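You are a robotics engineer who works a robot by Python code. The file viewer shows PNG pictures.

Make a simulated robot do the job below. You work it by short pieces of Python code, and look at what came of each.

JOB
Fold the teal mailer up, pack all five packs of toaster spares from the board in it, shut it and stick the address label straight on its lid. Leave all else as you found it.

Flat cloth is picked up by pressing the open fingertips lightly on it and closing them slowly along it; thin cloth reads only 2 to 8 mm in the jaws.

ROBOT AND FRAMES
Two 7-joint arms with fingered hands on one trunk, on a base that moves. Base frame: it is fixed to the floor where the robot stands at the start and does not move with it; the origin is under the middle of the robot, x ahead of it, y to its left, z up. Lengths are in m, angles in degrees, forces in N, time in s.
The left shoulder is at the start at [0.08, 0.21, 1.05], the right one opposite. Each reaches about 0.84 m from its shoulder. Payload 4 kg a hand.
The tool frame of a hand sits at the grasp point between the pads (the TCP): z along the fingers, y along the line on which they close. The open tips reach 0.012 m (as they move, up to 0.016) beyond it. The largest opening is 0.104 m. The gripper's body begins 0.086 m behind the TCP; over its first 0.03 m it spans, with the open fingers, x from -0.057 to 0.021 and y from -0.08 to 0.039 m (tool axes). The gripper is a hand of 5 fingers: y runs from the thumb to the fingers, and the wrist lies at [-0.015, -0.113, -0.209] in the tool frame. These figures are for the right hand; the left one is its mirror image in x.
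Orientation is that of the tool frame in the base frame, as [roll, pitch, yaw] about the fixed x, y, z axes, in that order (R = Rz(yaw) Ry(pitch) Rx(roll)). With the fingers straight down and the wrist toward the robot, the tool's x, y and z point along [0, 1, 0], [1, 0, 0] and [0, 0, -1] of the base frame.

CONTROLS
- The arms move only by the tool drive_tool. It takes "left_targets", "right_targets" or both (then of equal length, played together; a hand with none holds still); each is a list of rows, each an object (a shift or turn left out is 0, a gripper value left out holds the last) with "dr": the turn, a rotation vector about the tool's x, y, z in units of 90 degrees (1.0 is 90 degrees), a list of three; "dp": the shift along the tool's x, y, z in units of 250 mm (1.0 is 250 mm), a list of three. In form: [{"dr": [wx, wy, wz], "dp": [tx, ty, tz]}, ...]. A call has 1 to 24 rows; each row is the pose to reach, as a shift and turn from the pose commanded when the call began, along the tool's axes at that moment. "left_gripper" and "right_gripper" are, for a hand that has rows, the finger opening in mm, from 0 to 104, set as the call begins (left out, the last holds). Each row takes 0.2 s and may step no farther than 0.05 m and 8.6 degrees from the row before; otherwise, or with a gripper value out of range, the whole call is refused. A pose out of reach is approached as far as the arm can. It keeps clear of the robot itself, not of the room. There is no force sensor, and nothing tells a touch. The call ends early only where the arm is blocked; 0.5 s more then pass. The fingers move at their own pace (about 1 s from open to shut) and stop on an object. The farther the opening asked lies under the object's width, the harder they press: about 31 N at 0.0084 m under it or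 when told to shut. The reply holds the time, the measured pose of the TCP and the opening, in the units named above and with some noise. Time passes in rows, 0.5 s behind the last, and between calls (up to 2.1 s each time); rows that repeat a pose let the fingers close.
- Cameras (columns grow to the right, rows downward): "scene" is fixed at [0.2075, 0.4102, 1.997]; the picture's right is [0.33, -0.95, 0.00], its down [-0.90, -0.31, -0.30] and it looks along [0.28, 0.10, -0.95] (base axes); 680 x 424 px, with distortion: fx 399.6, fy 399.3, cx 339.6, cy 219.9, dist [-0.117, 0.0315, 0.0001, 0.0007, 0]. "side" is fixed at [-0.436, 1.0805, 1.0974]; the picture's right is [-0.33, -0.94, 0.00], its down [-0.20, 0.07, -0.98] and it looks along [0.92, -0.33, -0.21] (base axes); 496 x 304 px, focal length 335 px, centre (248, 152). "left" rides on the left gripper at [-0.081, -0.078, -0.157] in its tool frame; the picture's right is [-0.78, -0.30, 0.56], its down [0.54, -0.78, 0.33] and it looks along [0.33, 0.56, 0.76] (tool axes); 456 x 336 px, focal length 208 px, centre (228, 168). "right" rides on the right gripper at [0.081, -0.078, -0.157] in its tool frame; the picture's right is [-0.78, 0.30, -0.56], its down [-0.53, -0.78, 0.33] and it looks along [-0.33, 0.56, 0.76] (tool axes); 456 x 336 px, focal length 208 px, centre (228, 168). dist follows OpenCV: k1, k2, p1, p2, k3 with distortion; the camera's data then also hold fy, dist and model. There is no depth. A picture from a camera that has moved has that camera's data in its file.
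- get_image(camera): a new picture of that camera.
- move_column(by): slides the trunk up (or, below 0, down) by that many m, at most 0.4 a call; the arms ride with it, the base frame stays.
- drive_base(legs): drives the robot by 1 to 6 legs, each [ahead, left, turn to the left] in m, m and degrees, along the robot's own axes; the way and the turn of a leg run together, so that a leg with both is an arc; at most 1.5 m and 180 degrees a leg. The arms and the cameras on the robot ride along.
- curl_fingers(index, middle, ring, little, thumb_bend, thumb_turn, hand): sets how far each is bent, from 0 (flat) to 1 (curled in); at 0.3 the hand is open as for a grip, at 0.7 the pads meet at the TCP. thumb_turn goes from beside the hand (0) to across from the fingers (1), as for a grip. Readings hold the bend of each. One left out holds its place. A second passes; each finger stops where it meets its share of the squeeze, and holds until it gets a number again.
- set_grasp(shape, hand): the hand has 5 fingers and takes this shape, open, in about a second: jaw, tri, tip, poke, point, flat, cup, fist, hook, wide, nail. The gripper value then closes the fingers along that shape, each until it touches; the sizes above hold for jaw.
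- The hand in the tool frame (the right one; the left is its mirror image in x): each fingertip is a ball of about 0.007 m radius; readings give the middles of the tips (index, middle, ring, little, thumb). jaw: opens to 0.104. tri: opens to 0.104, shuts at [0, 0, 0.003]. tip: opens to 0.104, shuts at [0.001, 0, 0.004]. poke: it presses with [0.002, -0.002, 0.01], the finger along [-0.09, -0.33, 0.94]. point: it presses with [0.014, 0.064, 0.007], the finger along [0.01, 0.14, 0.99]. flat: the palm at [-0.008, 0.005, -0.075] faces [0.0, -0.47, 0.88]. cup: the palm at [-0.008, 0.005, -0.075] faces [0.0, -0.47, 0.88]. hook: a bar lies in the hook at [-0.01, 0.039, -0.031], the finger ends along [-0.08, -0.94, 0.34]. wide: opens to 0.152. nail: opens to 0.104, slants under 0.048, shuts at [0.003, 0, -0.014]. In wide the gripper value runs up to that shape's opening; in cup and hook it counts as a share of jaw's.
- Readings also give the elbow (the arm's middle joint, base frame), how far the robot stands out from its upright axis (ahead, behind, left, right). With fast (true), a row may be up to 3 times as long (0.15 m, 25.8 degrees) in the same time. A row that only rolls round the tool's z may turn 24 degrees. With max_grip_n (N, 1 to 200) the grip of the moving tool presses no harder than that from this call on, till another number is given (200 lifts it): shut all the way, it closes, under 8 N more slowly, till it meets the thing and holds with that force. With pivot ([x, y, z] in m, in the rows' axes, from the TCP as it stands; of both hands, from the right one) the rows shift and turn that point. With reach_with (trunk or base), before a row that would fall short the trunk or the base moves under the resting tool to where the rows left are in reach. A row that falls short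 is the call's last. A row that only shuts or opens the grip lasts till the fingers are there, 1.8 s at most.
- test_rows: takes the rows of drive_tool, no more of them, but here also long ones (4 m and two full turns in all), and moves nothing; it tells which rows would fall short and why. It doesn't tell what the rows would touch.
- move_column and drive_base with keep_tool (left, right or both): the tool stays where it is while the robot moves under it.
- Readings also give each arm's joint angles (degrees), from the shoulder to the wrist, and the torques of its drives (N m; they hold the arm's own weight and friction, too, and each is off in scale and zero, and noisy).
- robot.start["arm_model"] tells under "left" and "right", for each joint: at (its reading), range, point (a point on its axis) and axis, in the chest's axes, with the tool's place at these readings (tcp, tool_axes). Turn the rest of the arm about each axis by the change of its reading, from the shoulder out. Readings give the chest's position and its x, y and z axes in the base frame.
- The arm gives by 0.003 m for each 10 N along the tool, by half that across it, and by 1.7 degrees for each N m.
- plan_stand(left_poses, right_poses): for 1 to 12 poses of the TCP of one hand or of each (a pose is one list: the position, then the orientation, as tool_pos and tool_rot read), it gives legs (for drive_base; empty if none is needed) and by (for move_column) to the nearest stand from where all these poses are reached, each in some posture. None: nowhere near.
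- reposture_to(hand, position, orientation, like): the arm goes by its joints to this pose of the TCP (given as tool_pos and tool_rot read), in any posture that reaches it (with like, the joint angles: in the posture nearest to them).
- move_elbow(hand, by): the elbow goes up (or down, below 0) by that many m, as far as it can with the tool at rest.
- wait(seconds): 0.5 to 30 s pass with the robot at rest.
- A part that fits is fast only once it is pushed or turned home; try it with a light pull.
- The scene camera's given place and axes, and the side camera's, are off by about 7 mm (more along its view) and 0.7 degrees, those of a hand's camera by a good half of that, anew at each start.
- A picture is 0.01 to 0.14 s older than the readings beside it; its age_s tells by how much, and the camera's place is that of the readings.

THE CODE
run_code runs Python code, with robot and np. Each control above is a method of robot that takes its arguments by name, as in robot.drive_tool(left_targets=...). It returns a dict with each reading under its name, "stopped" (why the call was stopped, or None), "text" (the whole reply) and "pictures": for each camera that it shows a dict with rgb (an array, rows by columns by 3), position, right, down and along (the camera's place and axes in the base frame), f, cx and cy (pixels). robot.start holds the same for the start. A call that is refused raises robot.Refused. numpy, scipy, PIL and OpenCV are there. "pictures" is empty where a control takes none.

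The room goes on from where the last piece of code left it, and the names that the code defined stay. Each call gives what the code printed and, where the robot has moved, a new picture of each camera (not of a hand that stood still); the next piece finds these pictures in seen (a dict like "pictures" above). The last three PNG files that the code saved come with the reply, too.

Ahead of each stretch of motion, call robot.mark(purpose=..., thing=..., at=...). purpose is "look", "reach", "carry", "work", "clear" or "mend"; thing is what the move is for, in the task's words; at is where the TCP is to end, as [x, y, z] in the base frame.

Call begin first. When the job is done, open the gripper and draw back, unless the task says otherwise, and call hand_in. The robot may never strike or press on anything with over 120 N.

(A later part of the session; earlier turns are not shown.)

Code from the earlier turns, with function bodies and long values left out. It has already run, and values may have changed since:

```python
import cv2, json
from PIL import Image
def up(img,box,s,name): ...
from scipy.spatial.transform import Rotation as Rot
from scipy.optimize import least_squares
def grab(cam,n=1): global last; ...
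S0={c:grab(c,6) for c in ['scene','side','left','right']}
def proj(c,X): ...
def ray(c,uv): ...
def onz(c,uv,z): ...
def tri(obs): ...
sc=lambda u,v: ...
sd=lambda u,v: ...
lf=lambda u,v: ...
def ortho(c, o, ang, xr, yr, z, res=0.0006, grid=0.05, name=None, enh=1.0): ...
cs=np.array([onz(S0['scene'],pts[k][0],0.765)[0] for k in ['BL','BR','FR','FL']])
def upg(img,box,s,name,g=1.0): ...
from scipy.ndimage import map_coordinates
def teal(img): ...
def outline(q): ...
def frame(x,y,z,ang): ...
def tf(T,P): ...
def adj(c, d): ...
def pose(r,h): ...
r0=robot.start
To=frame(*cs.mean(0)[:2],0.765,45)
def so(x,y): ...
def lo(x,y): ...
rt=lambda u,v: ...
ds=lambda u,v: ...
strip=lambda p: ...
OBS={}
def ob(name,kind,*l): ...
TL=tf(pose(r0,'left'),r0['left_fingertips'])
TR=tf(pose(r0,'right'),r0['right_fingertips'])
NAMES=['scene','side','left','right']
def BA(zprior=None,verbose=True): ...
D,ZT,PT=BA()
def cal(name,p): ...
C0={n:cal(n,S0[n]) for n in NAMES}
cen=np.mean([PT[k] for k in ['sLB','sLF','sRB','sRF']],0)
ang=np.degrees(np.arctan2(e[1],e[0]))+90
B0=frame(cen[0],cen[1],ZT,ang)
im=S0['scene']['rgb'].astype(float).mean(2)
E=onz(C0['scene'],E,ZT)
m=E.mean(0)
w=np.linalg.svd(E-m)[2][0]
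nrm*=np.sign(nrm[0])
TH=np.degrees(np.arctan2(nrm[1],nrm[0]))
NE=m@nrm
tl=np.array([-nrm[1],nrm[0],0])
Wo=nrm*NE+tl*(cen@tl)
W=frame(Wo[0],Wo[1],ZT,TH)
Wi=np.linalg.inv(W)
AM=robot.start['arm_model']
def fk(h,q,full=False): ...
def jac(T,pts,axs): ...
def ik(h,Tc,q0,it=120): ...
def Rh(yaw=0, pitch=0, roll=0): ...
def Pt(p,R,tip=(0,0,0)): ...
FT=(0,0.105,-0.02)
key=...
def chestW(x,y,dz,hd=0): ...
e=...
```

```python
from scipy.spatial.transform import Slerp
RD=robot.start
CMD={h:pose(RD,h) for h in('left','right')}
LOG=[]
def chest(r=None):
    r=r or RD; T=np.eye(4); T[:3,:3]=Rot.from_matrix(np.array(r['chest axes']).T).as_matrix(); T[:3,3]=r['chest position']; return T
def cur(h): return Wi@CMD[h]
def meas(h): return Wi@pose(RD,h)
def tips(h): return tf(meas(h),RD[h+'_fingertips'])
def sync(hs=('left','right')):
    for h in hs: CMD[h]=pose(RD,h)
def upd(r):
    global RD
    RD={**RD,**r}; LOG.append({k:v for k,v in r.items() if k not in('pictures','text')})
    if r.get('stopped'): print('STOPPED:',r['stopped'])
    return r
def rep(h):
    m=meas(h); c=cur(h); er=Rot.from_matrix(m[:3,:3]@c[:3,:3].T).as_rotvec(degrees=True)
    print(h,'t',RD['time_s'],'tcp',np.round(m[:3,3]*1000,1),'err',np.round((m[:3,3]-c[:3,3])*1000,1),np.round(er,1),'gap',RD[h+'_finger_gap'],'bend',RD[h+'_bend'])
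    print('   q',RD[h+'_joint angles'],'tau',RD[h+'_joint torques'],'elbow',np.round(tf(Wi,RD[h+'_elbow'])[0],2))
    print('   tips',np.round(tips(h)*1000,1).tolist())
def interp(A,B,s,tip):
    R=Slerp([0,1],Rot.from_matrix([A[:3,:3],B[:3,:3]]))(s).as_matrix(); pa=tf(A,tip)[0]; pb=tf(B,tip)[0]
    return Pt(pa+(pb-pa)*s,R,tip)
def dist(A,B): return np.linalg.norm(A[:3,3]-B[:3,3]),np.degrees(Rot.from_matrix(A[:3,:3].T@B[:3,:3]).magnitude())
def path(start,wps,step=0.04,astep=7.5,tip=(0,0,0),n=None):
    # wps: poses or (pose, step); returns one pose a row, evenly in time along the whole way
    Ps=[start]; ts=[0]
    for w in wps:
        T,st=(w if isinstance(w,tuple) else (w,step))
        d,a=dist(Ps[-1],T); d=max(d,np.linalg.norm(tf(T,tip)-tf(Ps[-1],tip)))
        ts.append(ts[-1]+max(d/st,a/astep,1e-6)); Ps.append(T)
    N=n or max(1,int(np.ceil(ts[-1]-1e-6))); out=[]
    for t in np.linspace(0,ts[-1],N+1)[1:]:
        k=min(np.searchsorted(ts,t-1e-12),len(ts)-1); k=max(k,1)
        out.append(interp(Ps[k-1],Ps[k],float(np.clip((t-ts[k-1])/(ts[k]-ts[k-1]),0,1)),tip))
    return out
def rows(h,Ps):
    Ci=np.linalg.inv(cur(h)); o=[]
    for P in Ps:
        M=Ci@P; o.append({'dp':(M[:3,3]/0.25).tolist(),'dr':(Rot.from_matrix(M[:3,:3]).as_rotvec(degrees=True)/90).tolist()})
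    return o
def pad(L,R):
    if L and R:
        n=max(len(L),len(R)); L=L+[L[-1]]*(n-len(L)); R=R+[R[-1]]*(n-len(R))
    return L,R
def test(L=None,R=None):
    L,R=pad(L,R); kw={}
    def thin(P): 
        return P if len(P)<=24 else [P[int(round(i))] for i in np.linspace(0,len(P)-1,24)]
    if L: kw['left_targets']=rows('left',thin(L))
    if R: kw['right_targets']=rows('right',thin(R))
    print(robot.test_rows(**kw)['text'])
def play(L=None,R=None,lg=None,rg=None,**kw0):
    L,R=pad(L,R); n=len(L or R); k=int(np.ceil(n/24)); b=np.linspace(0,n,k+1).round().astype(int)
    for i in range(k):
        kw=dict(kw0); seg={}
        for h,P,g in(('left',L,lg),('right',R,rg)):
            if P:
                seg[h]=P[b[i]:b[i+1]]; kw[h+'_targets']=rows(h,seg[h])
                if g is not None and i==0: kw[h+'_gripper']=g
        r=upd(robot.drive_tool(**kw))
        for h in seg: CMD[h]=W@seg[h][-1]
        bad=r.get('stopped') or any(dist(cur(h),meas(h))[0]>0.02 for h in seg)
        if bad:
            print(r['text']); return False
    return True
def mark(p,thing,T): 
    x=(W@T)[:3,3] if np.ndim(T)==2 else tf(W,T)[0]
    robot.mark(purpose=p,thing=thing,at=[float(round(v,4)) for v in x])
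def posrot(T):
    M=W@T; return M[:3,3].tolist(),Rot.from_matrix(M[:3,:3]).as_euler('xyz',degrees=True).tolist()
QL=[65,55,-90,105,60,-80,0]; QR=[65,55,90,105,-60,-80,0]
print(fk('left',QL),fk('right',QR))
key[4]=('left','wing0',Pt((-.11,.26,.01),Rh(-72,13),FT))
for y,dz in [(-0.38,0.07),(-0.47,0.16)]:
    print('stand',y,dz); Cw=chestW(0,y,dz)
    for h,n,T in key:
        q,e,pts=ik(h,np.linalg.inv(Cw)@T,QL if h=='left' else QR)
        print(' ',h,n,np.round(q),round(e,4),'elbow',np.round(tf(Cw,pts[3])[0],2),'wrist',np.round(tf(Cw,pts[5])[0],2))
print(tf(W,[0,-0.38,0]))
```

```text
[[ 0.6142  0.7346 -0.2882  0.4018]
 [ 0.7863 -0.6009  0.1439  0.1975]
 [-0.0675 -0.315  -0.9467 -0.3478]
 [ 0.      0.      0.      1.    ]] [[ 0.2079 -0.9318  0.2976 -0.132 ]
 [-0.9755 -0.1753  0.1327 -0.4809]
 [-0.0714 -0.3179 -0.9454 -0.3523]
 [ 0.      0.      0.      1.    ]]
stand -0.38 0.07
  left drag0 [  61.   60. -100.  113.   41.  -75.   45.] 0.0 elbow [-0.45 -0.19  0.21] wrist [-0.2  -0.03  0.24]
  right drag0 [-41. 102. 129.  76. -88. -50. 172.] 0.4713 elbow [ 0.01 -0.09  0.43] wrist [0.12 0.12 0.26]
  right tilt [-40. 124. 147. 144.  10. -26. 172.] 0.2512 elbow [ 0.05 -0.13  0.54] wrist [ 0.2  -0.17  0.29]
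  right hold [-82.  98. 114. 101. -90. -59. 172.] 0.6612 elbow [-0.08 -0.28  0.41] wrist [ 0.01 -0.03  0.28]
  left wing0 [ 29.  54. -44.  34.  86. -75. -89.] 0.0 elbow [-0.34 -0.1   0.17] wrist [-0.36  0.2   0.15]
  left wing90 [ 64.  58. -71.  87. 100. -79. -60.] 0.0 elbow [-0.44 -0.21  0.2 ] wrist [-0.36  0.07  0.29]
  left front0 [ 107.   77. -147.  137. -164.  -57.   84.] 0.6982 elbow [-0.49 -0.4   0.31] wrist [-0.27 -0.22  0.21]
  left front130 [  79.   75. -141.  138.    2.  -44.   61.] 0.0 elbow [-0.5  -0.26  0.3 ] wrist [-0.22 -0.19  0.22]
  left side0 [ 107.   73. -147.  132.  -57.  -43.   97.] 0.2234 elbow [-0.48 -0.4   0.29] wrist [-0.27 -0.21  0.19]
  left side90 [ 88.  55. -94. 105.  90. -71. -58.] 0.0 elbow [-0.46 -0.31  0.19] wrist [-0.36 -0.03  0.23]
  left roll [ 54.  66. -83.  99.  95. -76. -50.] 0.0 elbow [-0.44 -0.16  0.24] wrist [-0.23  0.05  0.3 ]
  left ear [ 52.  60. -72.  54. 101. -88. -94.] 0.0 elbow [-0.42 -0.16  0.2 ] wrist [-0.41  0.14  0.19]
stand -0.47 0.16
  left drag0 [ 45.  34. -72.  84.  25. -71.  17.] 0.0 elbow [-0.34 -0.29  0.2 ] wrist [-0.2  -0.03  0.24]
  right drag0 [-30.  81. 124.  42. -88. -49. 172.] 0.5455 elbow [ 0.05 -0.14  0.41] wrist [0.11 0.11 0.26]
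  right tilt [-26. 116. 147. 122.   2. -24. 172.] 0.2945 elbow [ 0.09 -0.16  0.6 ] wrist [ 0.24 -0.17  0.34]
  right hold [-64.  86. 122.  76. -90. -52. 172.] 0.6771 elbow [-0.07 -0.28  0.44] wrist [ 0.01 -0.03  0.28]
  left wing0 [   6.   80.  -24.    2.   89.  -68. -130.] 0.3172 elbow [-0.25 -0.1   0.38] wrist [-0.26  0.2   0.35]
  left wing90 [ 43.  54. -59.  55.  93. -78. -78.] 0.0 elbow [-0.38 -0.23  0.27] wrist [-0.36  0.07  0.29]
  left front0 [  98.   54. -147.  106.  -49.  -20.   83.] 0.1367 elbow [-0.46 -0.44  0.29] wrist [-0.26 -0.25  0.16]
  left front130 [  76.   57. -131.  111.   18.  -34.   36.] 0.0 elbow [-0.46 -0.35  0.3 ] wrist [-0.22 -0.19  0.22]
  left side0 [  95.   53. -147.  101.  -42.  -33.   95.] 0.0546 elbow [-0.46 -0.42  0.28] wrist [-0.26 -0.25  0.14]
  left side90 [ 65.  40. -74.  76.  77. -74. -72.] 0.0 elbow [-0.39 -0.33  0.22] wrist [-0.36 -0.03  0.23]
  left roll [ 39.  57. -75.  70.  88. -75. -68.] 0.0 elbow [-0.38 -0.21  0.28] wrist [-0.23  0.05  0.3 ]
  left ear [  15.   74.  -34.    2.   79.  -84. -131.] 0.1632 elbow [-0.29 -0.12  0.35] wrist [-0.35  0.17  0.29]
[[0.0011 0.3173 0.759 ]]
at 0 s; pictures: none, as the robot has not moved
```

```python
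def ik(h,Tc,q0,w=0.002):
    lo,hi=np.array(AM[h]['range']).T; q0=np.clip(np.array(q0,float),lo+1,hi-1); mid=(lo+hi)/2; half=(hi-lo)/2
    def f(q):
        T=fk(h,q)
        return np.r_[Tc[:3,3]-T[:3,3],0.25*Rot.from_matrix(Tc[:3,:3]@T[:3,:3].T).as_rotvec(),w*((q-mid)/half)**3,w*0.5*(q[2]+65)/60]
    o=least_squares(f,q0,bounds=(lo,hi),x_scale=30,max_nfev=80)
    T,pts,axs=fk(h,o.x,True); return o.x,np.linalg.norm(f(o.x)[:6]),pts
QL=[55,50,-70,95,70,-80,-40]
key[6]=('left','front0',Pt((-.085,-.10,-.012),Rh(-55,13),FT)); key[8]=('left','side0',Pt((-.19,-.02,-.012),Rh(-30,13),FT))
for y,dz in [(-0.38,0.07),(-0.38,0.14),(-0.45,0.12)]:
    print('stand',y,dz); Cw=chestW(0,y,dz)
    for h,n,T in key:
        q,e,pts=ik(h,np.linalg.inv(Cw)@T,QL)
        print(' ',h,n,np.round(q),round(e,4),'elbow',np.round(tf(Cw,pts[3])[0],2),'wrist',np.round(tf(Cw,pts[5])[0],2))
```

```text
stand -0.38 0.07
  left drag0 [ 63.  47. -93. 113.  34. -83.  35.] 0.0 elbow [-0.41 -0.22  0.16] wrist [-0.2  -0.03  0.24]
  right drag0 [ 34.  61. -76.  76.  60. -73.  -5.] 0.0 elbow [ 0.37 -0.1   0.21] wrist [0.18 0.13 0.25]
  right tilt [  51.   66. -125.  136.   27.  -81.   77.] 0.0 elbow [ 0.44 -0.14  0.25] wrist [ 0.14 -0.18  0.24]
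  right hold [ 38.  77. -98. 108.  69. -82.  52.] 0.0 elbow [ 0.41 -0.08  0.29] wrist [ 0.12 -0.01  0.28]
  left wing0 [ 32.  57. -56.  34.  96. -72. -89.] 0.0 elbow [-0.35 -0.1   0.19] wrist [-0.36  0.2   0.15]
  left wing90 [ 64.  59. -71.  87. 100. -79. -60.] 0.0 elbow [-0.44 -0.21  0.2 ] wrist [-0.36  0.07  0.29]
  left front0 [ 107.   71. -147.  119.   92.  -19.  -63.] 0.0258 elbow [-0.48 -0.4   0.28] wrist [-0.31 -0.2   0.13]
  left front130 [  78.   76. -141.  138.    2.  -44.   62.] 0.0 elbow [-0.5  -0.26  0.3 ] wrist [-0.22 -0.19  0.22]
  left side0 [ 49. -29.   7. 118.  53. -86. -87.] 0.0 elbow [-0.08 -0.41  0.11] wrist [-0.33 -0.23  0.12]
  left side90 [ 88.  50. -90. 105.  86. -76. -58.] 0.0 elbow [-0.44 -0.31  0.17] wrist [-0.36 -0.03  0.23]
  left roll [ 54.  65. -82.  99.  94. -77. -49.] 0.0 elbow [-0.44 -0.16  0.23] wrist [-0.23  0.05  0.3 ]
  left ear [ 52.  60. -73.  54. 102. -87. -94.] 0.0 elbow [-0.42 -0.16  0.21] wrist [-0.41  0.14  0.19]
stand -0.38 0.14
  left drag0 [ 50.   4. -55. 105.   5. -82.  -4.] 0.0 elbow [-0.23 -0.31  0.13] wrist [-0.2  -0.03  0.24]
  right drag0 [ 31.  49. -70.  70.  50. -69. -12.] 0.0 elbow [ 0.34 -0.12  0.23] wrist [0.18 0.13 0.25]
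  right tilt [  56.   58. -137.  126.   14.  -72.   76.] 0.0 elbow [ 0.44 -0.16  0.28] wrist [ 0.14 -0.18  0.24]
  right hold [  41.   60. -101.  103.   54.  -82.   46.] 0.0 elbow [ 0.4  -0.12  0.28] wrist [ 0.12 -0.01  0.28]
  left wing0 [  22.   57.  -48.   12.   97.  -70. -106.] 0.0001 elbow [-0.31 -0.08  0.26] wrist [-0.36  0.2   0.15]
  left wing90 [ 64.  49. -72.  82.  93. -78. -68.] 0.0 elbow [-0.42 -0.22  0.23] wrist [-0.36  0.07  0.29]
  left front0 [ 107.   60. -147.  104.  101.  -24.  -79.] 0.0391 elbow [-0.46 -0.39  0.29] wrist [-0.32 -0.18  0.13]
  left front130 [  94.   59. -147.  126.    4.  -37.   39.] 0.005 elbow [-0.47 -0.33  0.29] wrist [-0.22 -0.19  0.22]
  left side0 [ 53. -28.   4. 104.  53. -79. -98.] 0.0 elbow [-0.08 -0.4   0.17] wrist [-0.33 -0.23  0.12]
  left side90 [  75.   13.  -55.   97.   54. -100.  -79.] 0.0 elbow [-0.27 -0.3   0.14] wrist [-0.36 -0.03  0.23]
  left roll [ 55.  53. -84.  95.  84. -76. -57.] 0.0 elbow [-0.42 -0.18  0.25] wrist [-0.23  0.05  0.3 ]
  left ear [  48.   54.  -69.   44.   96.  -85. -104.] 0.0 elbow [-0.4  -0.16  0.25] wrist [-0.41  0.14  0.19]
stand -0.45 0.12
  left drag0 [ 48.  33. -71.  93.  24. -79.  17.] 0.0 elbow [-0.34 -0.28  0.15] wrist [-0.2  -0.03  0.24]
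  right drag0 [ 20.  60. -66.  49.  60. -66. -20.] 0.0 elbow [ 0.32 -0.14  0.25] wrist [0.18 0.13 0.25]
  right tilt [  59.   51. -118.  119.   26.  -75.   53.] 0.0 elbow [ 0.43 -0.26  0.23] wrist [ 0.14 -0.18  0.24]
  right hold [ 33.  65. -93.  90.  61. -82.  38.] 0.0 elbow [ 0.38 -0.16  0.28] wrist [ 0.12 -0.01  0.28]
  left wing0 [  15.   64.  -45.    2.   98.  -67. -107.] 0.0333 elbow [-0.29 -0.12  0.27] wrist [-0.34  0.16  0.16]
  left wing90 [ 50.  58. -66.  66.  98. -77. -71.] 0.0 elbow [-0.41 -0.23  0.24] wrist [-0.36  0.07  0.29]
  left front0 [  95.   63. -147.  105.  106.  -10.  -76.] 0.0001 elbow [-0.48 -0.41  0.29] wrist [-0.3  -0.23  0.12]
  left front130 [  77.   63. -131.  121.   17.  -39.   42.] 0.0 elbow [-0.48 -0.32  0.29] wrist [-0.22 -0.19  0.22]
  left side0 [ 59. -20. -12. 103.  46. -77. -86.] 0.0 elbow [-0.11 -0.44  0.13] wrist [-0.33 -0.23  0.12]
  left side90 [ 70.  41. -75.  86.  78. -78. -66.] 0.0 elbow [-0.4  -0.32  0.18] wrist [-0.36 -0.03  0.23]
  left roll [ 43.  60. -77.  79.  91. -77. -61.] 0.0 elbow [-0.4  -0.2   0.26] wrist [-0.23  0.05  0.3 ]
  left ear [  27.   65.  -56.   12.   95.  -89. -114.] 0.0001 elbow [-0.34 -0.14  0.27] wrist [-0.41  0.14  0.19]
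at 0 s; pictures: none, as the robot has not moved
```

```python
def leg_to(xw,yw,hd=0):
    x,y,h=RD['robot x, y, heading']; g=tf(W,[xw,yw,0])[0]; dth=TH+hd-h
    d=Rot.from_euler('z',-h-dth/2,degrees=True).apply([g[0]-x,g[1]-y,0]); t=np.radians(dth)
    k=1 if abs(t)<1e-3 else (t/2)/np.sin(t/2)
    return [float(d[0]*k),float(d[1]*k),float(dth)]
def where():
    x,y,h=RD['robot x, y, heading']; print('robot in W',np.round(tf(Wi,[x,y,ZT])[0],4),'hd',round(h-TH,2),'chest z',RD['chest position'][2])
mark('reach','teal mailer',[-0.15,0.13,0.05])
upd(robot.move_column(by=0.08))
lg=leg_to(0,-0.38); print(lg)
r=upd(robot.drive_base(legs=[lg])); where()
upd(robot.set_grasp(shape='flat',hand='left')); r=upd(robot.set_grasp(shape='flat',hand='right')); sync()
print(r['text'])
```

```text
[0.06729558213560588, 0.315854665277208, 22.772211366587882]
robot in W [-0.005  -0.3706  0.    ] hd -0.97 chest z 1.1293
time_s: 6.1
left_tool_pos: [0.2199, 0.8246, 1.118]
left_tool_rot: [-179.9, 0.1, 112.2]
left_finger_gap: 0.0961
left_shape: flat
left_bend: [0.0, 0.0, 0.01, 0.01, 0.32, 0.0]
left_fingertips: [[-0.0121, 0.0957, -0.025], [0.0106, 0.1067, -0.0197], [0.0314, 0.0967, -0.0244], [0.0536, 0.0736, -0.0346], [-0.0411, 0.0559, -0.0472]]
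left_joint angles: [74.1, 82.4, -30.4, 105.0, 79.6, -115.4, 17.7]
left_joint torques: [0.34, 11.23, 2.99, -1.17, -0.21, 0.81, 0.17]
left_elbow: [-0.0423, 0.8401, 1.0725]
right_tool_pos: [0.5072, 0.4705, 1.1307]
right_tool_rot: [-179.9, 0.1, 112.2]
right_finger_gap: 0.0002
right_shape: flat
right_bend: [0.0, 0.02, 0.03, 0.02, 0.33, 0.13]
right_fingertips: [[0.0114, 0.0964, -0.0243], [-0.0092, 0.1041, -0.017], [-0.0325, 0.0937, -0.02], [-0.0545, 0.0742, -0.0326], [0.0489, 0.052, -0.0453]]
right_joint angles: [-44.6, 83.2, 27.2, 85.9, -52.3, -115.4, -12.9]
right_joint torques: [-0.69, 10.46, -1.66, 2.57, 0.21, 0.81, -0.15]
right_elbow: [0.2685, 0.4345, 1.0763]
trunk travel left (down, up): [-0.504, 0.336]
robot x, y, heading: [0.0078, 0.3256, 22.0]
stands out: [0.634, 0.27, 0.565, 0.299]
chest position: [0.0065, 0.3257, 1.1289]
chest axes: [[0.926, 0.3776, -0.0023], [-0.3776, 0.926, -0.0017], [0.0015, 0.0025, 1.0]]
at 6 s; pictures: scene, right, left, side
```

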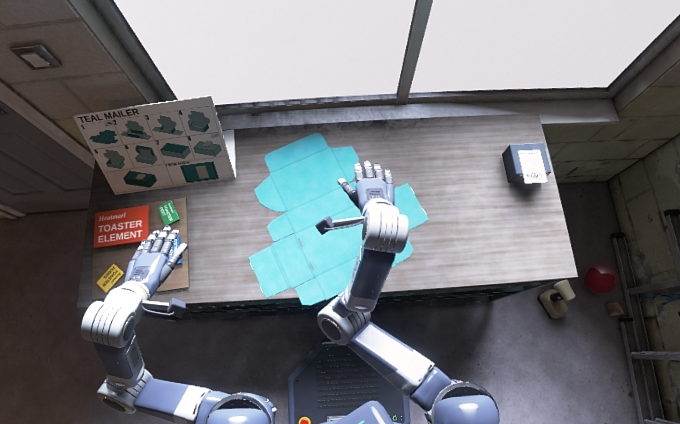

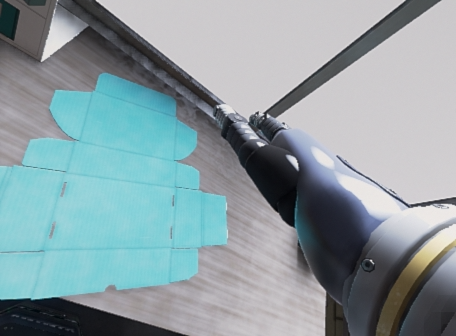

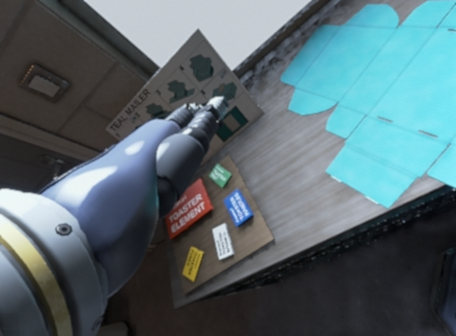

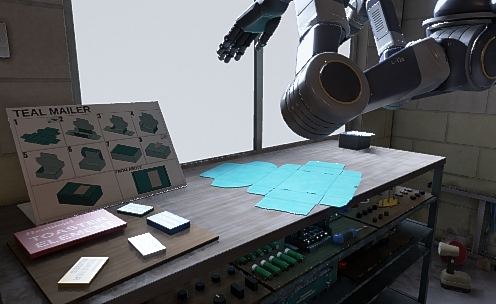

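```python
S1={c:grab(c,3) for c in NAMES}
def patch(c,X,half,res=0.0005):
    return ortho(c,X,ang,(-half,half),(-half,half),X[2],res=res,grid=0)
def addview(name,p,keys):
    c=cal(name,p); c0=cal('scene',S0['scene'])
    for k in keys:
        X=PT[k]; uv=proj(c,X)[0]
        if not(12<uv[0]<p['rgb'].shape[1]-12 and 12<uv[1]<p['rgb'].shape[0]-12): continue
        hs=0.022 if k[0]=='s' else 0.016
        a=teal(patch(c0,X,hs)).astype(np.float32); b=cv2.GaussianBlur(teal(patch(c,X,hs+0.012)).astype(np.float32),(0,0),1.5)
        m=cv2.matchTemplate(b,a,cv2.TM_CCOEFF_NORMED); j,i=np.unravel_index(m.argmax(),m.shape)
        du=(i-(m.shape[1]-1)/2)*0.0005; dv=-(j-(m.shape[0]-1)/2)*0.0005
        X2=X+B0[:3,0]*du+B0[:3,1]*dv
        print(name,k,round(float(m.max()),2),round(du*1000,1),round(dv*1000,1))
        if m.max()>(0.6 if k[0]=='s' else 0.93): OBS[k][1].append((name,strip(p),tuple(proj(c,X2)[0]),0.5))
bk=[k for k in PT if OBS[k][0]=='blank']
addview('left',S1['left'],bk); addview('right',S1['right'],bk)
D,ZT2,PT=BA()
cen2=np.mean([PT[k] for k in ['sLB','sLF','sRB','sRF']],0); e=(PT['RB']+PT['RF']-PT['LB']-PT['LF']); print(cen2,cen,np.degrees(np.arctan2(e[1],e[0]))+90)
upg(S1['scene']['rgb'],(60,180,280,424),4,'a.png',0.8); upg(S1['side']['rgb'],(200,0,496,150),4,'b.png',0.6)
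```

```text
left sLB 0.97 0.0 1.0
left sLF 0.96 0.0 2.5
left LB 1.0 1.5 2.5
left LF 0.99 1.0 3.0
left eLB 1.0 1.5 1.5
left wL 1.0 2.0 1.0
right sLB 0.89 4.0 -1.5
right sLF 0.87 4.0 -0.0
right sRB 0.97 3.0 -1.0
right sRF 0.98 3.0 -0.0
right RB 1.0 4.0 -0.0
right RF 1.0 3.5 0.5
right eRF 1.0 4.0 0.5
right eLB 0.99 5.0 -2.0
right wL 0.99 5.0 -3.0
cost 20.14292143225712 z 0.7588364646560269 0.0013721803268300606
scene [-0.0039 -0.0005  0.0197  0.0016 -0.011  -0.0014]
side [-0.0044  0.0016 -0.0016 -0.0042 -0.0034 -0.0027]
left [-0.0008  0.0046 -0.0031  0.0021  0.0026 -0.0013]
right [ 0.0014 -0.0013 -0.0047 -0.0038 -0.0046  0.0051]
[0.5162 0.5347 0.7604] [0.5156 0.5354 0.7606] 45.32660249228251
at 6 s; pictures: a.png, b.png
```

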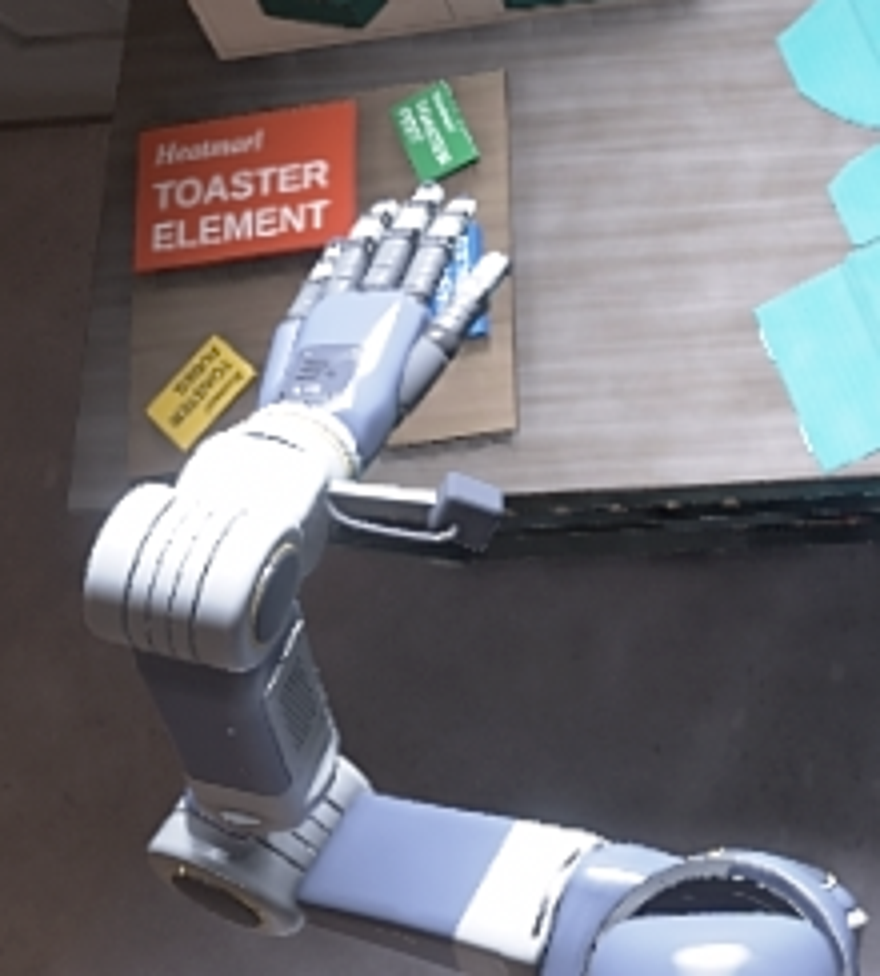

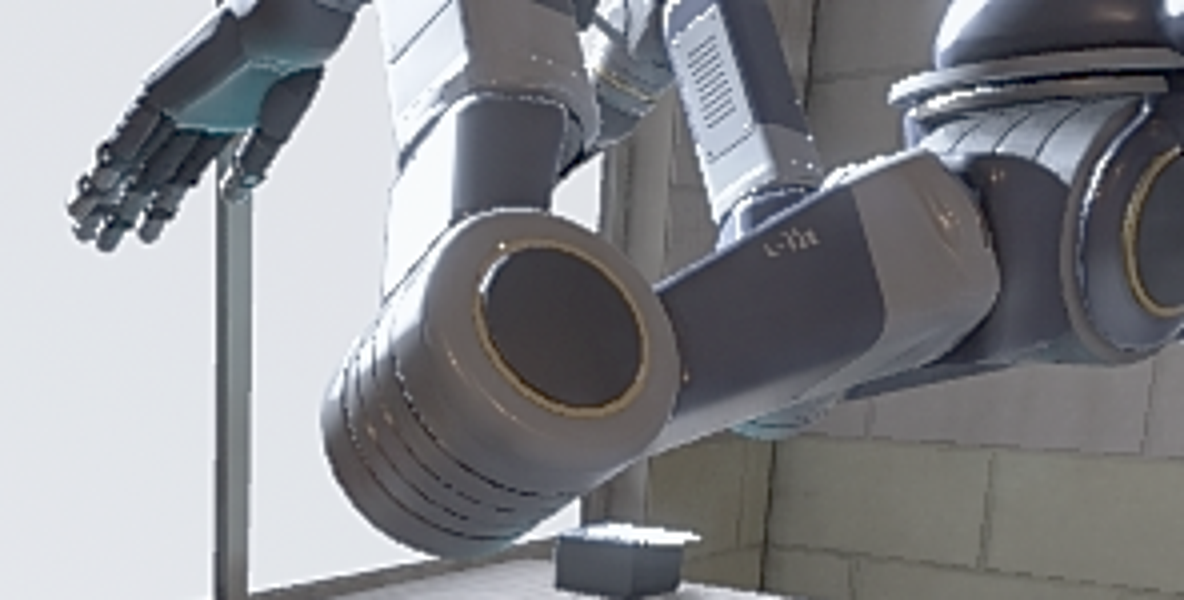

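```python
TIP={'left':np.array([0.0106,0.1067,-0.0197]),'right':np.array([-0.0106,0.1067,-0.0197])}
def fW(x,y,rot,z=0):
    T=np.eye(4); T[:3,:3]=Rot.from_euler('z',rot,degrees=True).as_matrix(); T[:3,3]=[x,y,z]; return T
c=tf(Wi,cen2)[0]; BW0=fW(c[0],c[1],45.35-TH); BW1=fW(0,0.035,0); print(c,45.35-TH)
def FH(h,p,yaw,slant,roll=0):  # flat hand: middle fingertip at p, fingers slanting down by slant
    return Pt(p,Rh(yaw,28-slant,roll),TIP[h])
gL=lambda z:FH('left',(-0.15,0.03,z),-32,45); gR=lambda z:FH('right',(0.075,0.025,z),20,45)
TR_=BW0@gR(0.05); TL_=BW0@gL(0.05)
Cw=Wi@chest(); q,e,_=ik('right',np.linalg.inv(Cw)@TR_,QL); print(q,e)
mark('reach','teal mailer',TR_)
p,o=posrot(TR_); r=upd(robot.reposture_to(hand='right',position=p,orientation=o,like=[float(v) for v in q])); CMD['right']=W@TR_
rep('right')
Lp=path(cur('left'),[TL_],tip=TIP['left']); test(L=Lp)
```

```text
[0.0009 0.1791 0.0015] 22.37778863341212
[ 35.2115  68.1761 -80.1897  82.549   66.5982 -76.2392   1.0251] 2.891892564107753e-06
right t 10.6 tcp [125.  143.8  63.7] err [-0.5 -0.2  1.3] [ 0.3 -0.1 -0. ] gap 0.0961 bend [0.0, 0.0, 0.0, 0.01, 0.7, 0.0]
   q [35.8, 68.8, -81.3, 83.6, 66.8, -75.5, 2.0] tau [-0.56, 8.77, 4.36, 2.96, 0.0, 0.52, -0.14] elbow [ 0.39 -0.09  0.26]
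   tips [[50.7, 209.5, 59.4], [60.9, 229.8, 52.5], [80.9, 240.1, 58.2], [109.8, 239.7, 75.3], [48.7, 166.8, 91.4]]
every row is in reach
left fingertips at the last pose, as now bent (base frame): [[0.426, 0.636, 0.818], [0.43, 0.659, 0.81], [0.417, 0.679, 0.817], [0.393, 0.696, 0.833], [0.402, 0.6, 0.851]]
at 11 s; pictures: scene, right, side
```

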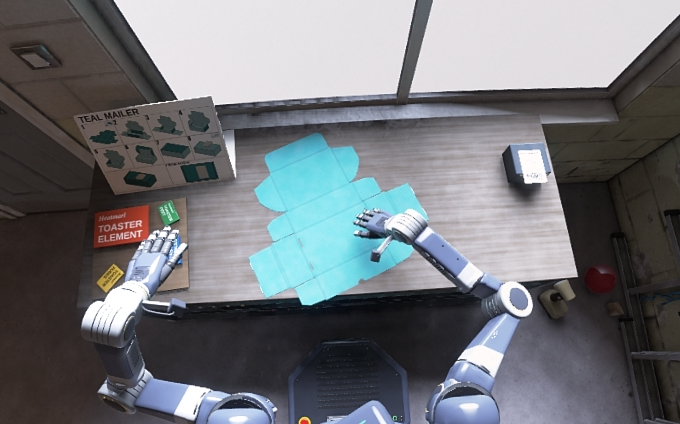

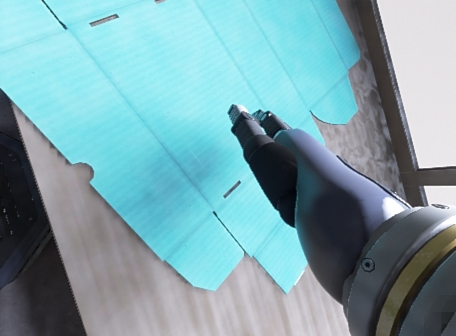

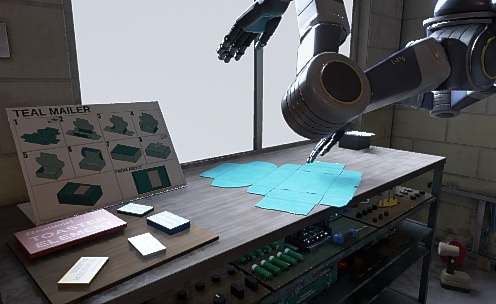

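```python
S2={c:grab(c,2) for c in ['right']}
mark('reach','teal mailer',BW0@gL(0.012))
Lp=path(cur('left'),[TL_,(BW0@gL(0.012),0.015)],tip=TIP['left'])
Rp=path(cur('right'),[BW0@gR(0.012)],n=len(Lp),tip=TIP['right'])
play(Lp,Rp); rep('left'); rep('right'); REF=dict(RD)
S3={c:grab(c,2) for c in ['left','right']}
addview('right',S2['right'],bk); addview('left',S3['left'],bk); addview('right',S3['right'],bk)
```

```text
left t 14.2 tcp [-154.7   39.4   25.9] err [ 2.1 -2.3  1.5] [-0.1  0.  -0.1] gap 0.0961 bend [0.0, 0.0, 0.01, 0.01, 0.32, 0.0]
   q [55.3, 58.1, -94.6, 110.8, 44.1, -83.1, 45.8] tau [0.77, 8.94, 4.17, 2.85, -0.3, 0.24, 0.13] elbow [-0.43 -0.16  0.22]
   tips [[-126.0, 134.7, 21.7], [-146.8, 147.4, 13.4], [-168.7, 142.8, 20.8], [-193.8, 127.8, 37.3], [-102.8, 98.7, 54.6]]
right t 14.2 tcp [126.7 144.3  27. ] err [1.1 0.3 2.6] [-0.3 -0.3 -0. ] gap 0.0961 bend [0.0, 0.0, 0.0, 0.0, 0.7, 0.0]
   q [35.9, 65.0, -83.7, 81.1, 64.1, -72.0, 0.3] tau [-0.97, 9.17, 4.55, 3.98, 0.03, 0.45, -0.08] elbow [ 0.38 -0.09  0.24]
   tips [[52.3, 210.0, 21.8], [62.6, 230.2, 14.6], [82.5, 240.5, 20.2], [111.8, 242.0, 37.8], [50.2, 167.6, 54.2]]
right sLF 0.65 0.0 -2.0
right sRB 0.06 -12.0 6.5
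right sRF 0.84 -1.0 1.0
right RB 0.68 1.0 3.5
right RF 0.99 -0.5 1.0
right eRF 0.99 -1.0 1.5
left sLB 0.04 2.0 12.0
left sLF 0.88 0.5 -0.5
left LB 0.59 12.0 -12.0
left LF 0.97 0.5 -0.5
left eLF 0.98 2.0 0.5
left eLB 0.98 2.5 -0.0
left wL 1.0 2.0 -1.5
right sRB 0.28 12.0 -12.0
right sRF 0.62 0.0 -7.5
right RB 0.5 9.5 -5.0
right RF 0.99 0.0 2.0
right eRF 0.99 0.0 2.0
at 14 s; pictures: scene, right, left, side
```

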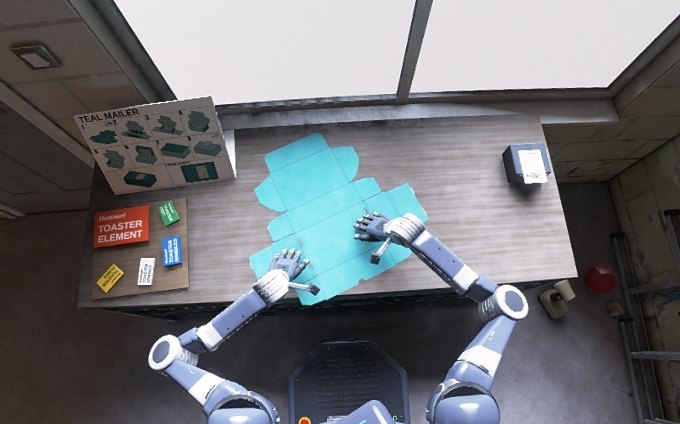

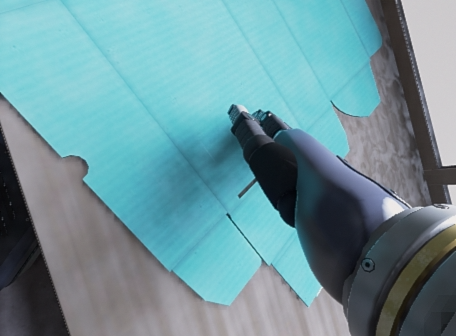

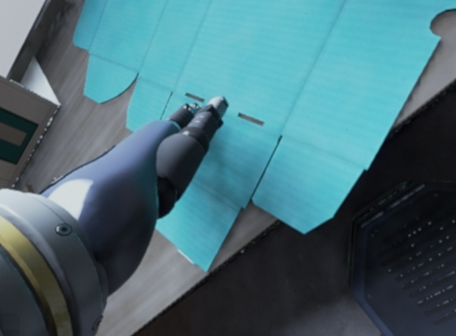

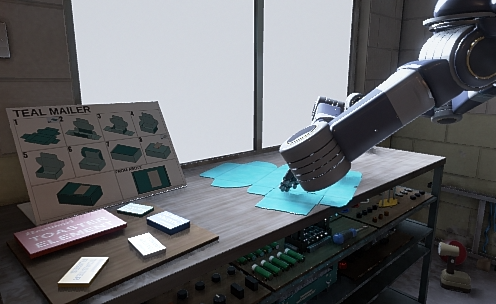

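```python
OBS['sLF'][1]=[o for o in OBS['sLF'][1] if not(o[0]=='right' and np.allclose(o[1]['position'],S2['right']['position']))]
OBS['sRF'][1]=[o for o in OBS['sRF'][1] if not(o[0]=='right' and np.allclose(o[1]['position'],S3['right']['position']))]
D,ZT2,PT=BA()
def force(h,ref,r=None):
    r=r or RD; T,pts,axs=fk(h,r[h+'_joint angles'],True); tip=tf(T,r[h+'_fingertips'][1])[0]
    J=np.cross(axs,tip-pts); dt=np.array(r[h+'_joint torques'])-np.array(ref[h+'_joint torques'])
    F=-np.linalg.lstsq(J,dt,rcond=None)[0]; return np.round((Wi@chest(r))[:3,:3]@F,1)
def sh(T,d): 
    T=T.copy(); T[:3,3]+=np.array(d,float); return T
sync()
mark('work','teal mailer',BW0@gL(0.005))
play(path(cur('left'),[sh(cur('left'),(0,0,-0.0085))],step=0.004),path(cur('right'),[sh(cur('right'),(0,0,-0.0097))],step=0.004))
for h in('left','right'): rep(h); print('   F',force(h,REF))
```

```text
cost 27.657965500719715 z 0.7575376558114214 0.001106370264583167
scene [-0.0051  0.0002  0.0197  0.0028 -0.0101 -0.0018]
side [-0.0046  0.0019 -0.0041 -0.0046 -0.0041 -0.0029]
left [-0.0014  0.0054 -0.0021  0.0038  0.0034 -0.0022]
right [ 0.0009 -0.0003 -0.0041 -0.0019 -0.0033  0.0069]
left t 15.3 tcp [-155.4   39.4   18.7] err [-0.8 -0.   1.3] [ 0.7 -0.1 -0. ] gap 0.0961 bend [0.0, 0.0, 0.01, 0.01, 0.32, 0.0]
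   q [56.1, 57.1, -96.1, 110.5, 42.4, -81.7, 45.7] tau [0.79, 7.38, 2.66, 1.84, -0.27, 0.14, 0.21] elbow [-0.43 -0.17  0.21]
   tips [[-126.7, 134.7, 15.7], [-147.5, 150.0, 7.8], [-169.5, 142.9, 14.8], [-194.6, 127.7, 31.1], [-103.6, 98.4, 48.2]]
   F [-0.9 -1.4  5.5]
right t 15.3 tcp [126.8 144.1  17.4] err [ 0.1 -0.2  0.1] [ 1.3  1.  -0.1] gap 0.0961 bend [0.0, 0.0, 0.0, 0.0, 0.7, 0.0]
   q [36.6, 63.5, -84.2, 81.2, 62.9, -70.0, -0.3] tau [-0.82, 6.68, 2.8, 2.55, -0.16, 0.22, -0.09] elbow [ 0.39 -0.1   0.23]
   tips [[52.5, 210.0, 14.9], [61.4, 232.2, 8.6], [82.8, 240.6, 13.5], [112.3, 241.6, 30.6], [50.9, 167.0, 46.4]]
   F [ 1.2 -2.4  7. ]
at 15 s; pictures: scene, right, left, side
```

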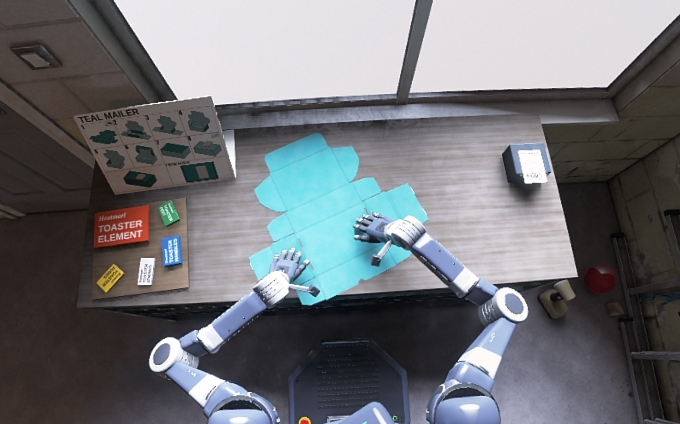

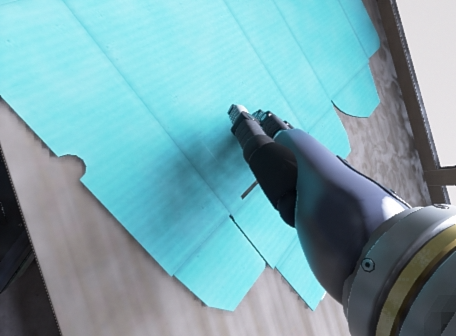

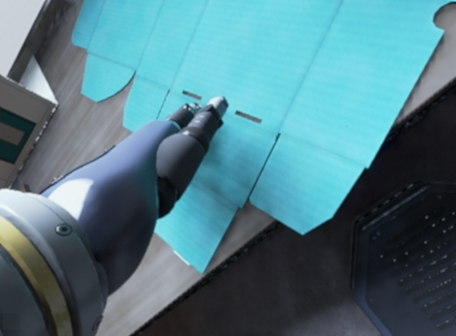

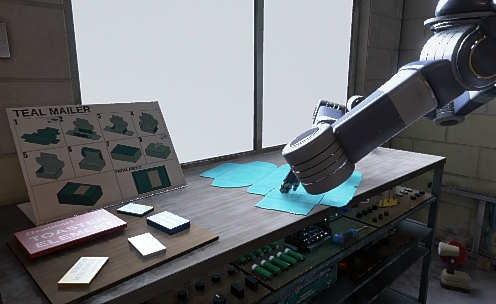

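```python
N=13; ss=(1-np.cos(np.pi*np.arange(1,N+1)/N))/2
Bs=[interp(BW0,BW1,s,(0,0,0))@np.linalg.inv(BW0) for s in ss]
Lp=[B@cur('left') for B in Bs]; Rp=[B@cur('right') for B in Bs]
mark('carry','teal mailer',Rp[-1])
play(Lp,Rp); rep('left'); rep('right')
def shot(n=2,cams=NAMES):
    global C
    C={c:cal(c,grab(c,n)) for c in cams}; return C
def wortho(c,z,xr=(-0.33,0.33),yr=(-0.17,0.45),name='a.png',res=0.0006,grid=0.05,enh=2):
    return ortho(c,W[:3,3],TH,xr,yr,ZT+z,res=res,grid=grid,name=name,enh=enh)
shot(); wortho(C['scene'],0.001)
```

```text
left t 18.4 tcp [-197.4  -31.7   18. ] err [-0.3  3.3  0.6] [ 1.3 -0.6  0.5] gap 0.0961 bend [0.0, 0.0, 0.01, 0.01, 0.32, 0.0]
   q [77.5, 62.8, -109.2, 122.8, 49.8, -70.0, 20.3] tau [0.03, 6.28, 1.21, 1.69, 0.43, -0.47, 0.07] elbow [-0.48 -0.25  0.24]
   tips [[-135.2, 46.1, 16.1], [-150.6, 65.9, 8.7], [-171.8, 69.6, 15.4], [-202.2, 66.0, 31.4], [-127.4, 3.3, 48.2]]
right t 18.4 tcp [100.4 -43.3  16.1] err [-2.6  1.8 -1.2] [ 1.9  0.9 -0. ] gap 0.0961 bend [0.0, 0.0, 0.0, 0.0, 0.7, 0.0]
   q [55.5, 50.5, -105.4, 123.0, 33.0, -85.3, 47.8] tau [-1.2, 3.74, 0.65, 3.28, 0.85, -0.71, -0.16] elbow [ 0.41 -0.18  0.18]
   tips [[56.7, 46.0, 14.5], [72.7, 62.6, 6.9], [96.2, 62.7, 12.9], [123.6, 54.6, 31.5], [39.1, 6.6, 45.9]]
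at 18 s; pictures: scene, right, left, side, a.png
```

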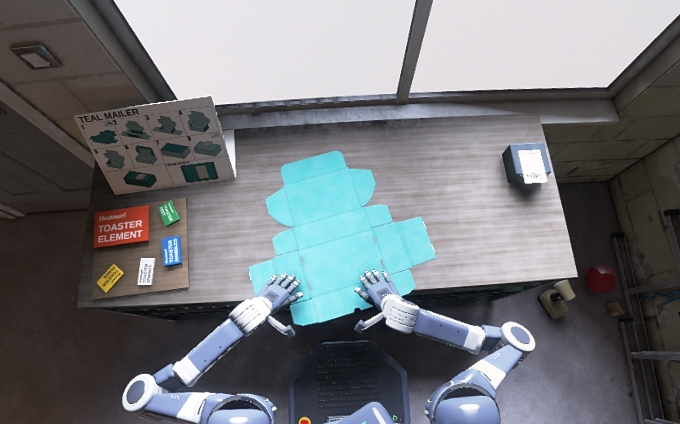

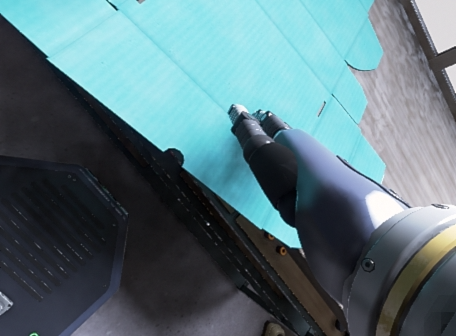

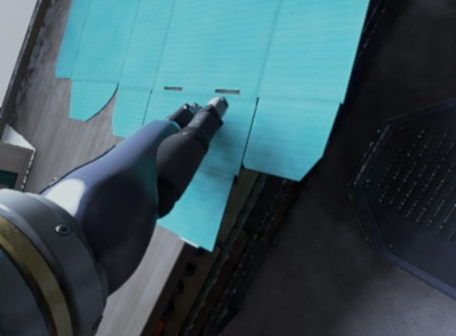

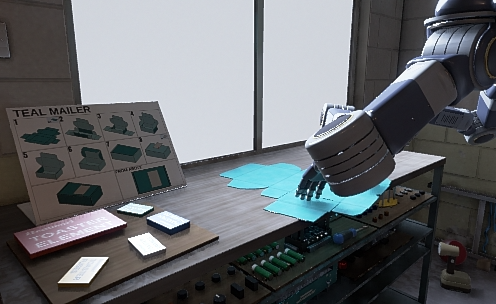

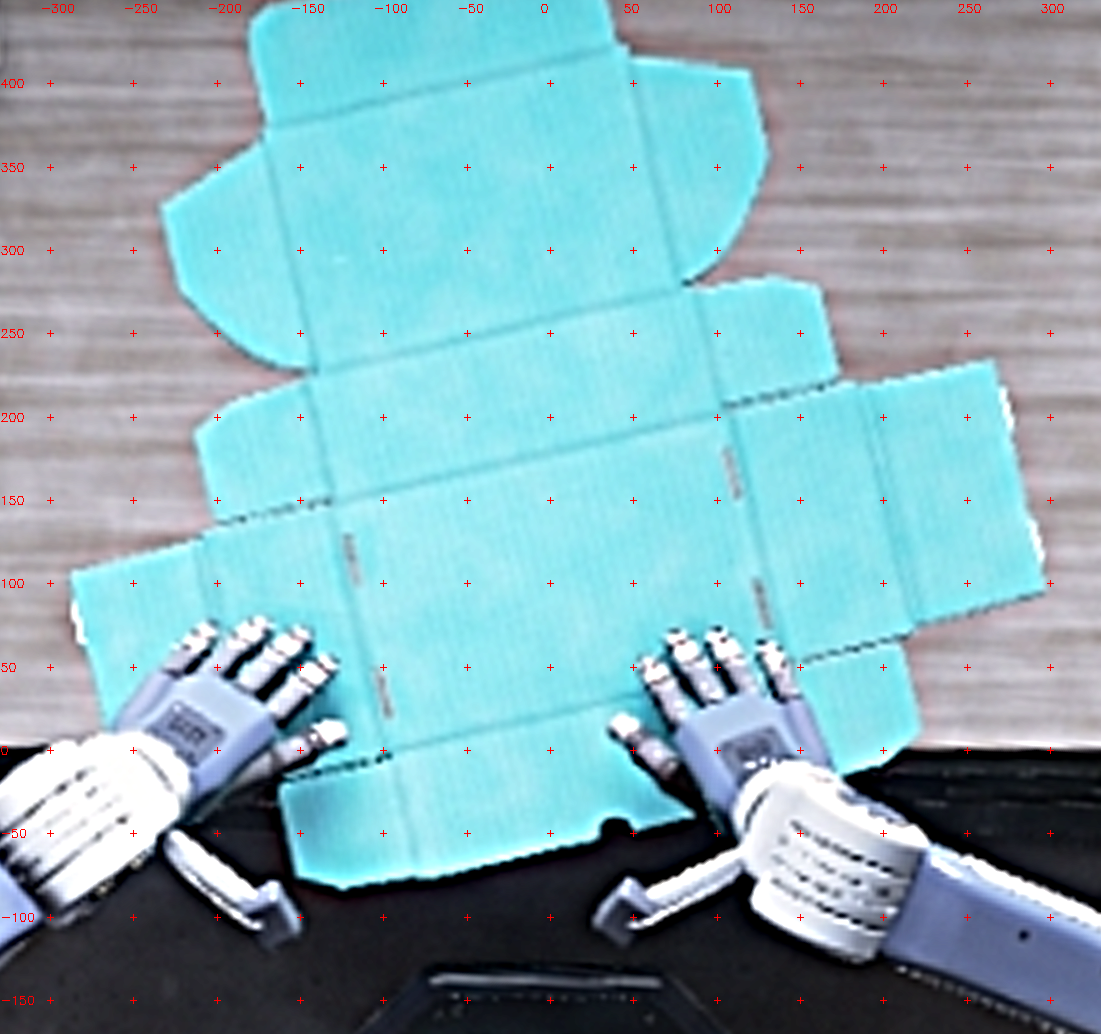

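```python
mm=lambda l:np.array(l,float)/1000
PAN={'base':(None,None,mm([(-123,-76),(123,-76),(123,76),(-123,76)])),
'front':('base',((0,-76),(0,-1)),mm([(-120.5,-76),(-120.5,-156),(120.5,-156),(120.5,-76)])),
'back':('base',((0,76),(0,1)),mm([(-120.5,76),(120.5,76),(120.5,154.5),(-120.5,154.5)])),
'lid':('back',((0,154.5),(0,1)),mm([(-112,154.5),(112,154.5),(112,305),(-112,305)])),
'tuck':('lid',((0,305),(0,1)),mm([(-109,305),(109,305),(109,358),(104,371),(91,377),(-91,377),(-104,371),(-109,358)]))}
for s,n in((-1,'L'),(1,'R')):
    m=np.array([s,1])
    PAN['ef'+n]=('front',((s*120.5,0),(s,0)),mm([(120.5,-80),(194,-80),(194,-138),(168,-151),(120.5,-153)])*m)
    PAN['eb'+n]=('back',((s*120.5,0),(s,0)),mm([(120.5,80),(194,80),(194,138),(168,151),(120.5,153)])*m)
    PAN['w'+n]=('lid',((s*112,0),(s,0)),mm([(112,156),(135,163),(155,178),(172,199),(183,222),(183,274),(112,297)])*m)
    PAN['o'+n]=('base',((s*123,0),(s,0)),mm([(123,-77.5),(201.5,-77.5),(201.5,77.5),(123,77.5)])*m)
    PAN['s'+n]=('o'+n,((s*201.5,0),(s,0)),mm([(201.5,-75),(208,-75),(208,75),(201.5,75)])*m)
    PAN['i'+n]=('s'+n,((s*208,0),(s,0)),mm([(208,-75),(286,-71.5),(286,71.5),(208,75)])*m)
ST={k:0. for k in PAN if k!='base'}; ST.update(x=1.,y=99.,rot=12.7,tilt=0.,roll=0.,z=0.)
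def frames(st):
    B=fW(st['x']/1000,st['y']/1000,st['rot'],0.0003+st['z']/1000)
    M=np.eye(4); M[:3,:3]=Rot.from_euler('xy',[st['tilt'],st['roll']],degrees=True).as_matrix()
    F={'base':M@B}
    for k,(par,hg,poly) in PAN.items():
        if par is None: continue
        p=np.r_[np.array(hg[0])/1000,0]; d=np.r_[hg[1],0.]; ax=np.cross(d,[0,0,1.])
        R=Rot.from_rotvec(ax*np.radians(st[k])).as_matrix(); H=np.eye(4); H[:3,:3]=R; H[:3,3]=p-R@p; F[k]=F[par]@H
    return F
def pp(k,u,v,w=0,st=None): return tf(frames(st or ST)[k],[u/1000,v/1000,w/1000])[0]
def polys(st):
    F=frames(st); return {k:tf(F[k],np.c_[PAN[k][2],np.zeros(len(PAN[k][2]))]) for k in PAN}
def chroma(img):
    f=img.astype(np.float32); return np.clip(((f[...,1]+f[...,2])/2-f[...,0])/(f.mean(2)+25)/0.35,0,1)*(f[...,1]>0.8*f[...,2])
def pw(c,X): return proj(c,tf(W,X))
def front_of(c,X): return ((tf(W,X)-c['position'])@c['along']).min()>0.02
def overlay(c,st,box=None,s=3,name='a.png',g=0.85,draw=True,hands=True):
    h,w=c['rgb'].shape[:2]; box=box or (0,0,w,h); a=np.array(upg(c['rgb'],box,s,None,g))
    if draw:
        for k,P in polys(st).items():
            if not front_of(c,P): continue
            q=((pw(c,P)-box[:2])*s*16).astype(np.int32); cv2.polylines(a,[q],True,(255,0,0),1,cv2.LINE_AA,4)
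    if hands:
        for hh in('left','right'):
            for X in tips(hh):
                if front_of(c,X):
                    q=(pw(c,X)[0]-box[:2])*s
                    if np.abs(q).max()<1e4: cv2.circle(a,(int(q[0]),int(q[1])),3,(255,255,0),-1)
    if name: Image.fromarray(a).save(name)
    return a
def fit(st,free,cams,rng=(8,5,3,2),picks=(),verbose=True):
    st=dict(st); ch={n:chroma(C[n]['rgb']) for n in cams}
    for R_ in rng:
        PL=polys(st); F=frames(st); data=[]
        for n in cams:
            c=C[n]; h,w=ch[n].shape; mask=np.zeros((h*2,w*2),np.uint8)
            ok={k:front_of(c,P) for k,P in PL.items()}
            for k,P in PL.items():
                if ok[k]: cv2.fillPoly(mask,[((pw(c,P)*2-.5)*16).astype(np.int32)],1,8,4)
            for k,P in PL.items():
                if not ok[k]: continue
                poly=PAN[k][2]; cq=pw(c,P.mean(0))[0]
                for i in range(len(P)):
                    a,b=poly[i],poly[(i+1)%len(P)]; m=max(1,int(np.linalg.norm(b-a)/0.008)); t=(np.arange(m)+.5)/m
                    loc=np.c_[a+(b-a)*t[:,None],np.zeros(m)]; q=pw(c,tf(F[k],loc)); e=pw(c,P[(i+1)%len(P)])[0]-pw(c,P[i])[0]
                    if np.linalg.norm(e)<1: continue
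                    nr=np.array([e[1],-e[0]])/np.linalg.norm(e); nr*=np.sign(nr@(q.mean(0)-cq)+1e-9)
                    for l,x in zip(loc,q):
                        if not(R_+3<x[0]<w-R_-3 and R_+3<x[1]<h-R_-3): continue
                        if any(mask[int((x+nr*d)[1]*2),int((x+nr*d)[0]*2)] for d in(1.5,3)): continue
                        ds=np.arange(-R_-1,R_+1.01,.25); v=map_coordinates(ch[n],[x[1]-.5+nr[1]*ds,x[0]-.5+nr[0]*ds],order=1)
                        g=v[:-8]-v[8:]; j=(g-0.02*np.abs(ds[4:-4])).argmax()
                        if g[j]>0.4 and 0<j<len(g)-1:
                            lv=(v[j]+v[j+8])/2; d=ds[j]+0.25*np.clip((v[j:j+9]-v[j+8])/(v[j]-v[j+8]),0,1).sum()-0.125
                            data.append((n,k,l,x+nr*d,nr))
        grp={}
        for n,k,l,x,nr in data: grp.setdefault((n,k),[]).append((l,x,nr))
        grp={g:[np.array(z) for z in zip(*v)] for g,v in grp.items()}; x0=np.array([st[k] for k in free])
        def f(x):
            s2={**st,**dict(zip(free,x))}; F=frames(s2); r=[(x-x0)*0.02]
            for (n,k),(l,q,nr) in grp.items(): r.append(((pw(C[n],tf(F[k],l))-q)*nr).sum(1))
            for n,k,uv,px in picks: r.append(3*(pw(C[n],tf(F[k],[uv[0]/1000,uv[1]/1000,0]))[0]-px))
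            return np.concatenate(r)
        o=least_squares(f,x0,loss='cauchy',f_scale=max(0.6,R_/3)); st.update(zip(free,map(float,o.x)))
    if verbose:
        sd_=np.sqrt(np.diag(np.linalg.inv(o.jac.T@o.jac+1e-9*np.eye(len(free)))))*0.6
        print('fit',len(data),'med',round(float(np.median(np.abs(o.fun))),2),{k:(round(st[k],1),round(float(e),1)) for k,e in zip(free,sd_)})
    return st
for cams in(['scene'],['side'],['left'],['right'],NAMES): s_=fit(ST,['x','y','rot'],cams)
ST=fit(s_,['x','y','rot','front'],NAMES)
overlay(C['left'],ST,s=2,name='a.png'); overlay(C['right'],ST,s=2,name='b.png'); overlay(C['side'],ST,(200,140,420,240),5,'c.png');
```

```text
fit 225 med 0.27 {'x': (4.3, 0.3), 'y': (100.8, 0.3), 'rot': (13.0, 0.1)}
fit 193 med 0.56 {'x': (0.5, 0.8), 'y': (96.3, 0.5), 'rot': (12.6, 0.1)}
fit 103 med 0.49 {'x': (4.5, 0.2), 'y': (100.3, 0.2), 'rot': (13.1, 0.1)}
fit 95 med 0.24 {'x': (2.0, 0.4), 'y': (100.9, 0.2), 'rot': (13.0, 0.1)}
fit 615 med 0.54 {'x': (4.0, 0.2), 'y': (100.6, 0.1), 'rot': (13.2, 0.0)}
fit 612 med 0.54 {'x': (4.0, 0.2), 'y': (100.8, 0.1), 'rot': (13.2, 0.0), 'front': (-1.5, 0.5)}
at 18 s; pictures: a.png, b.png, c.png
```

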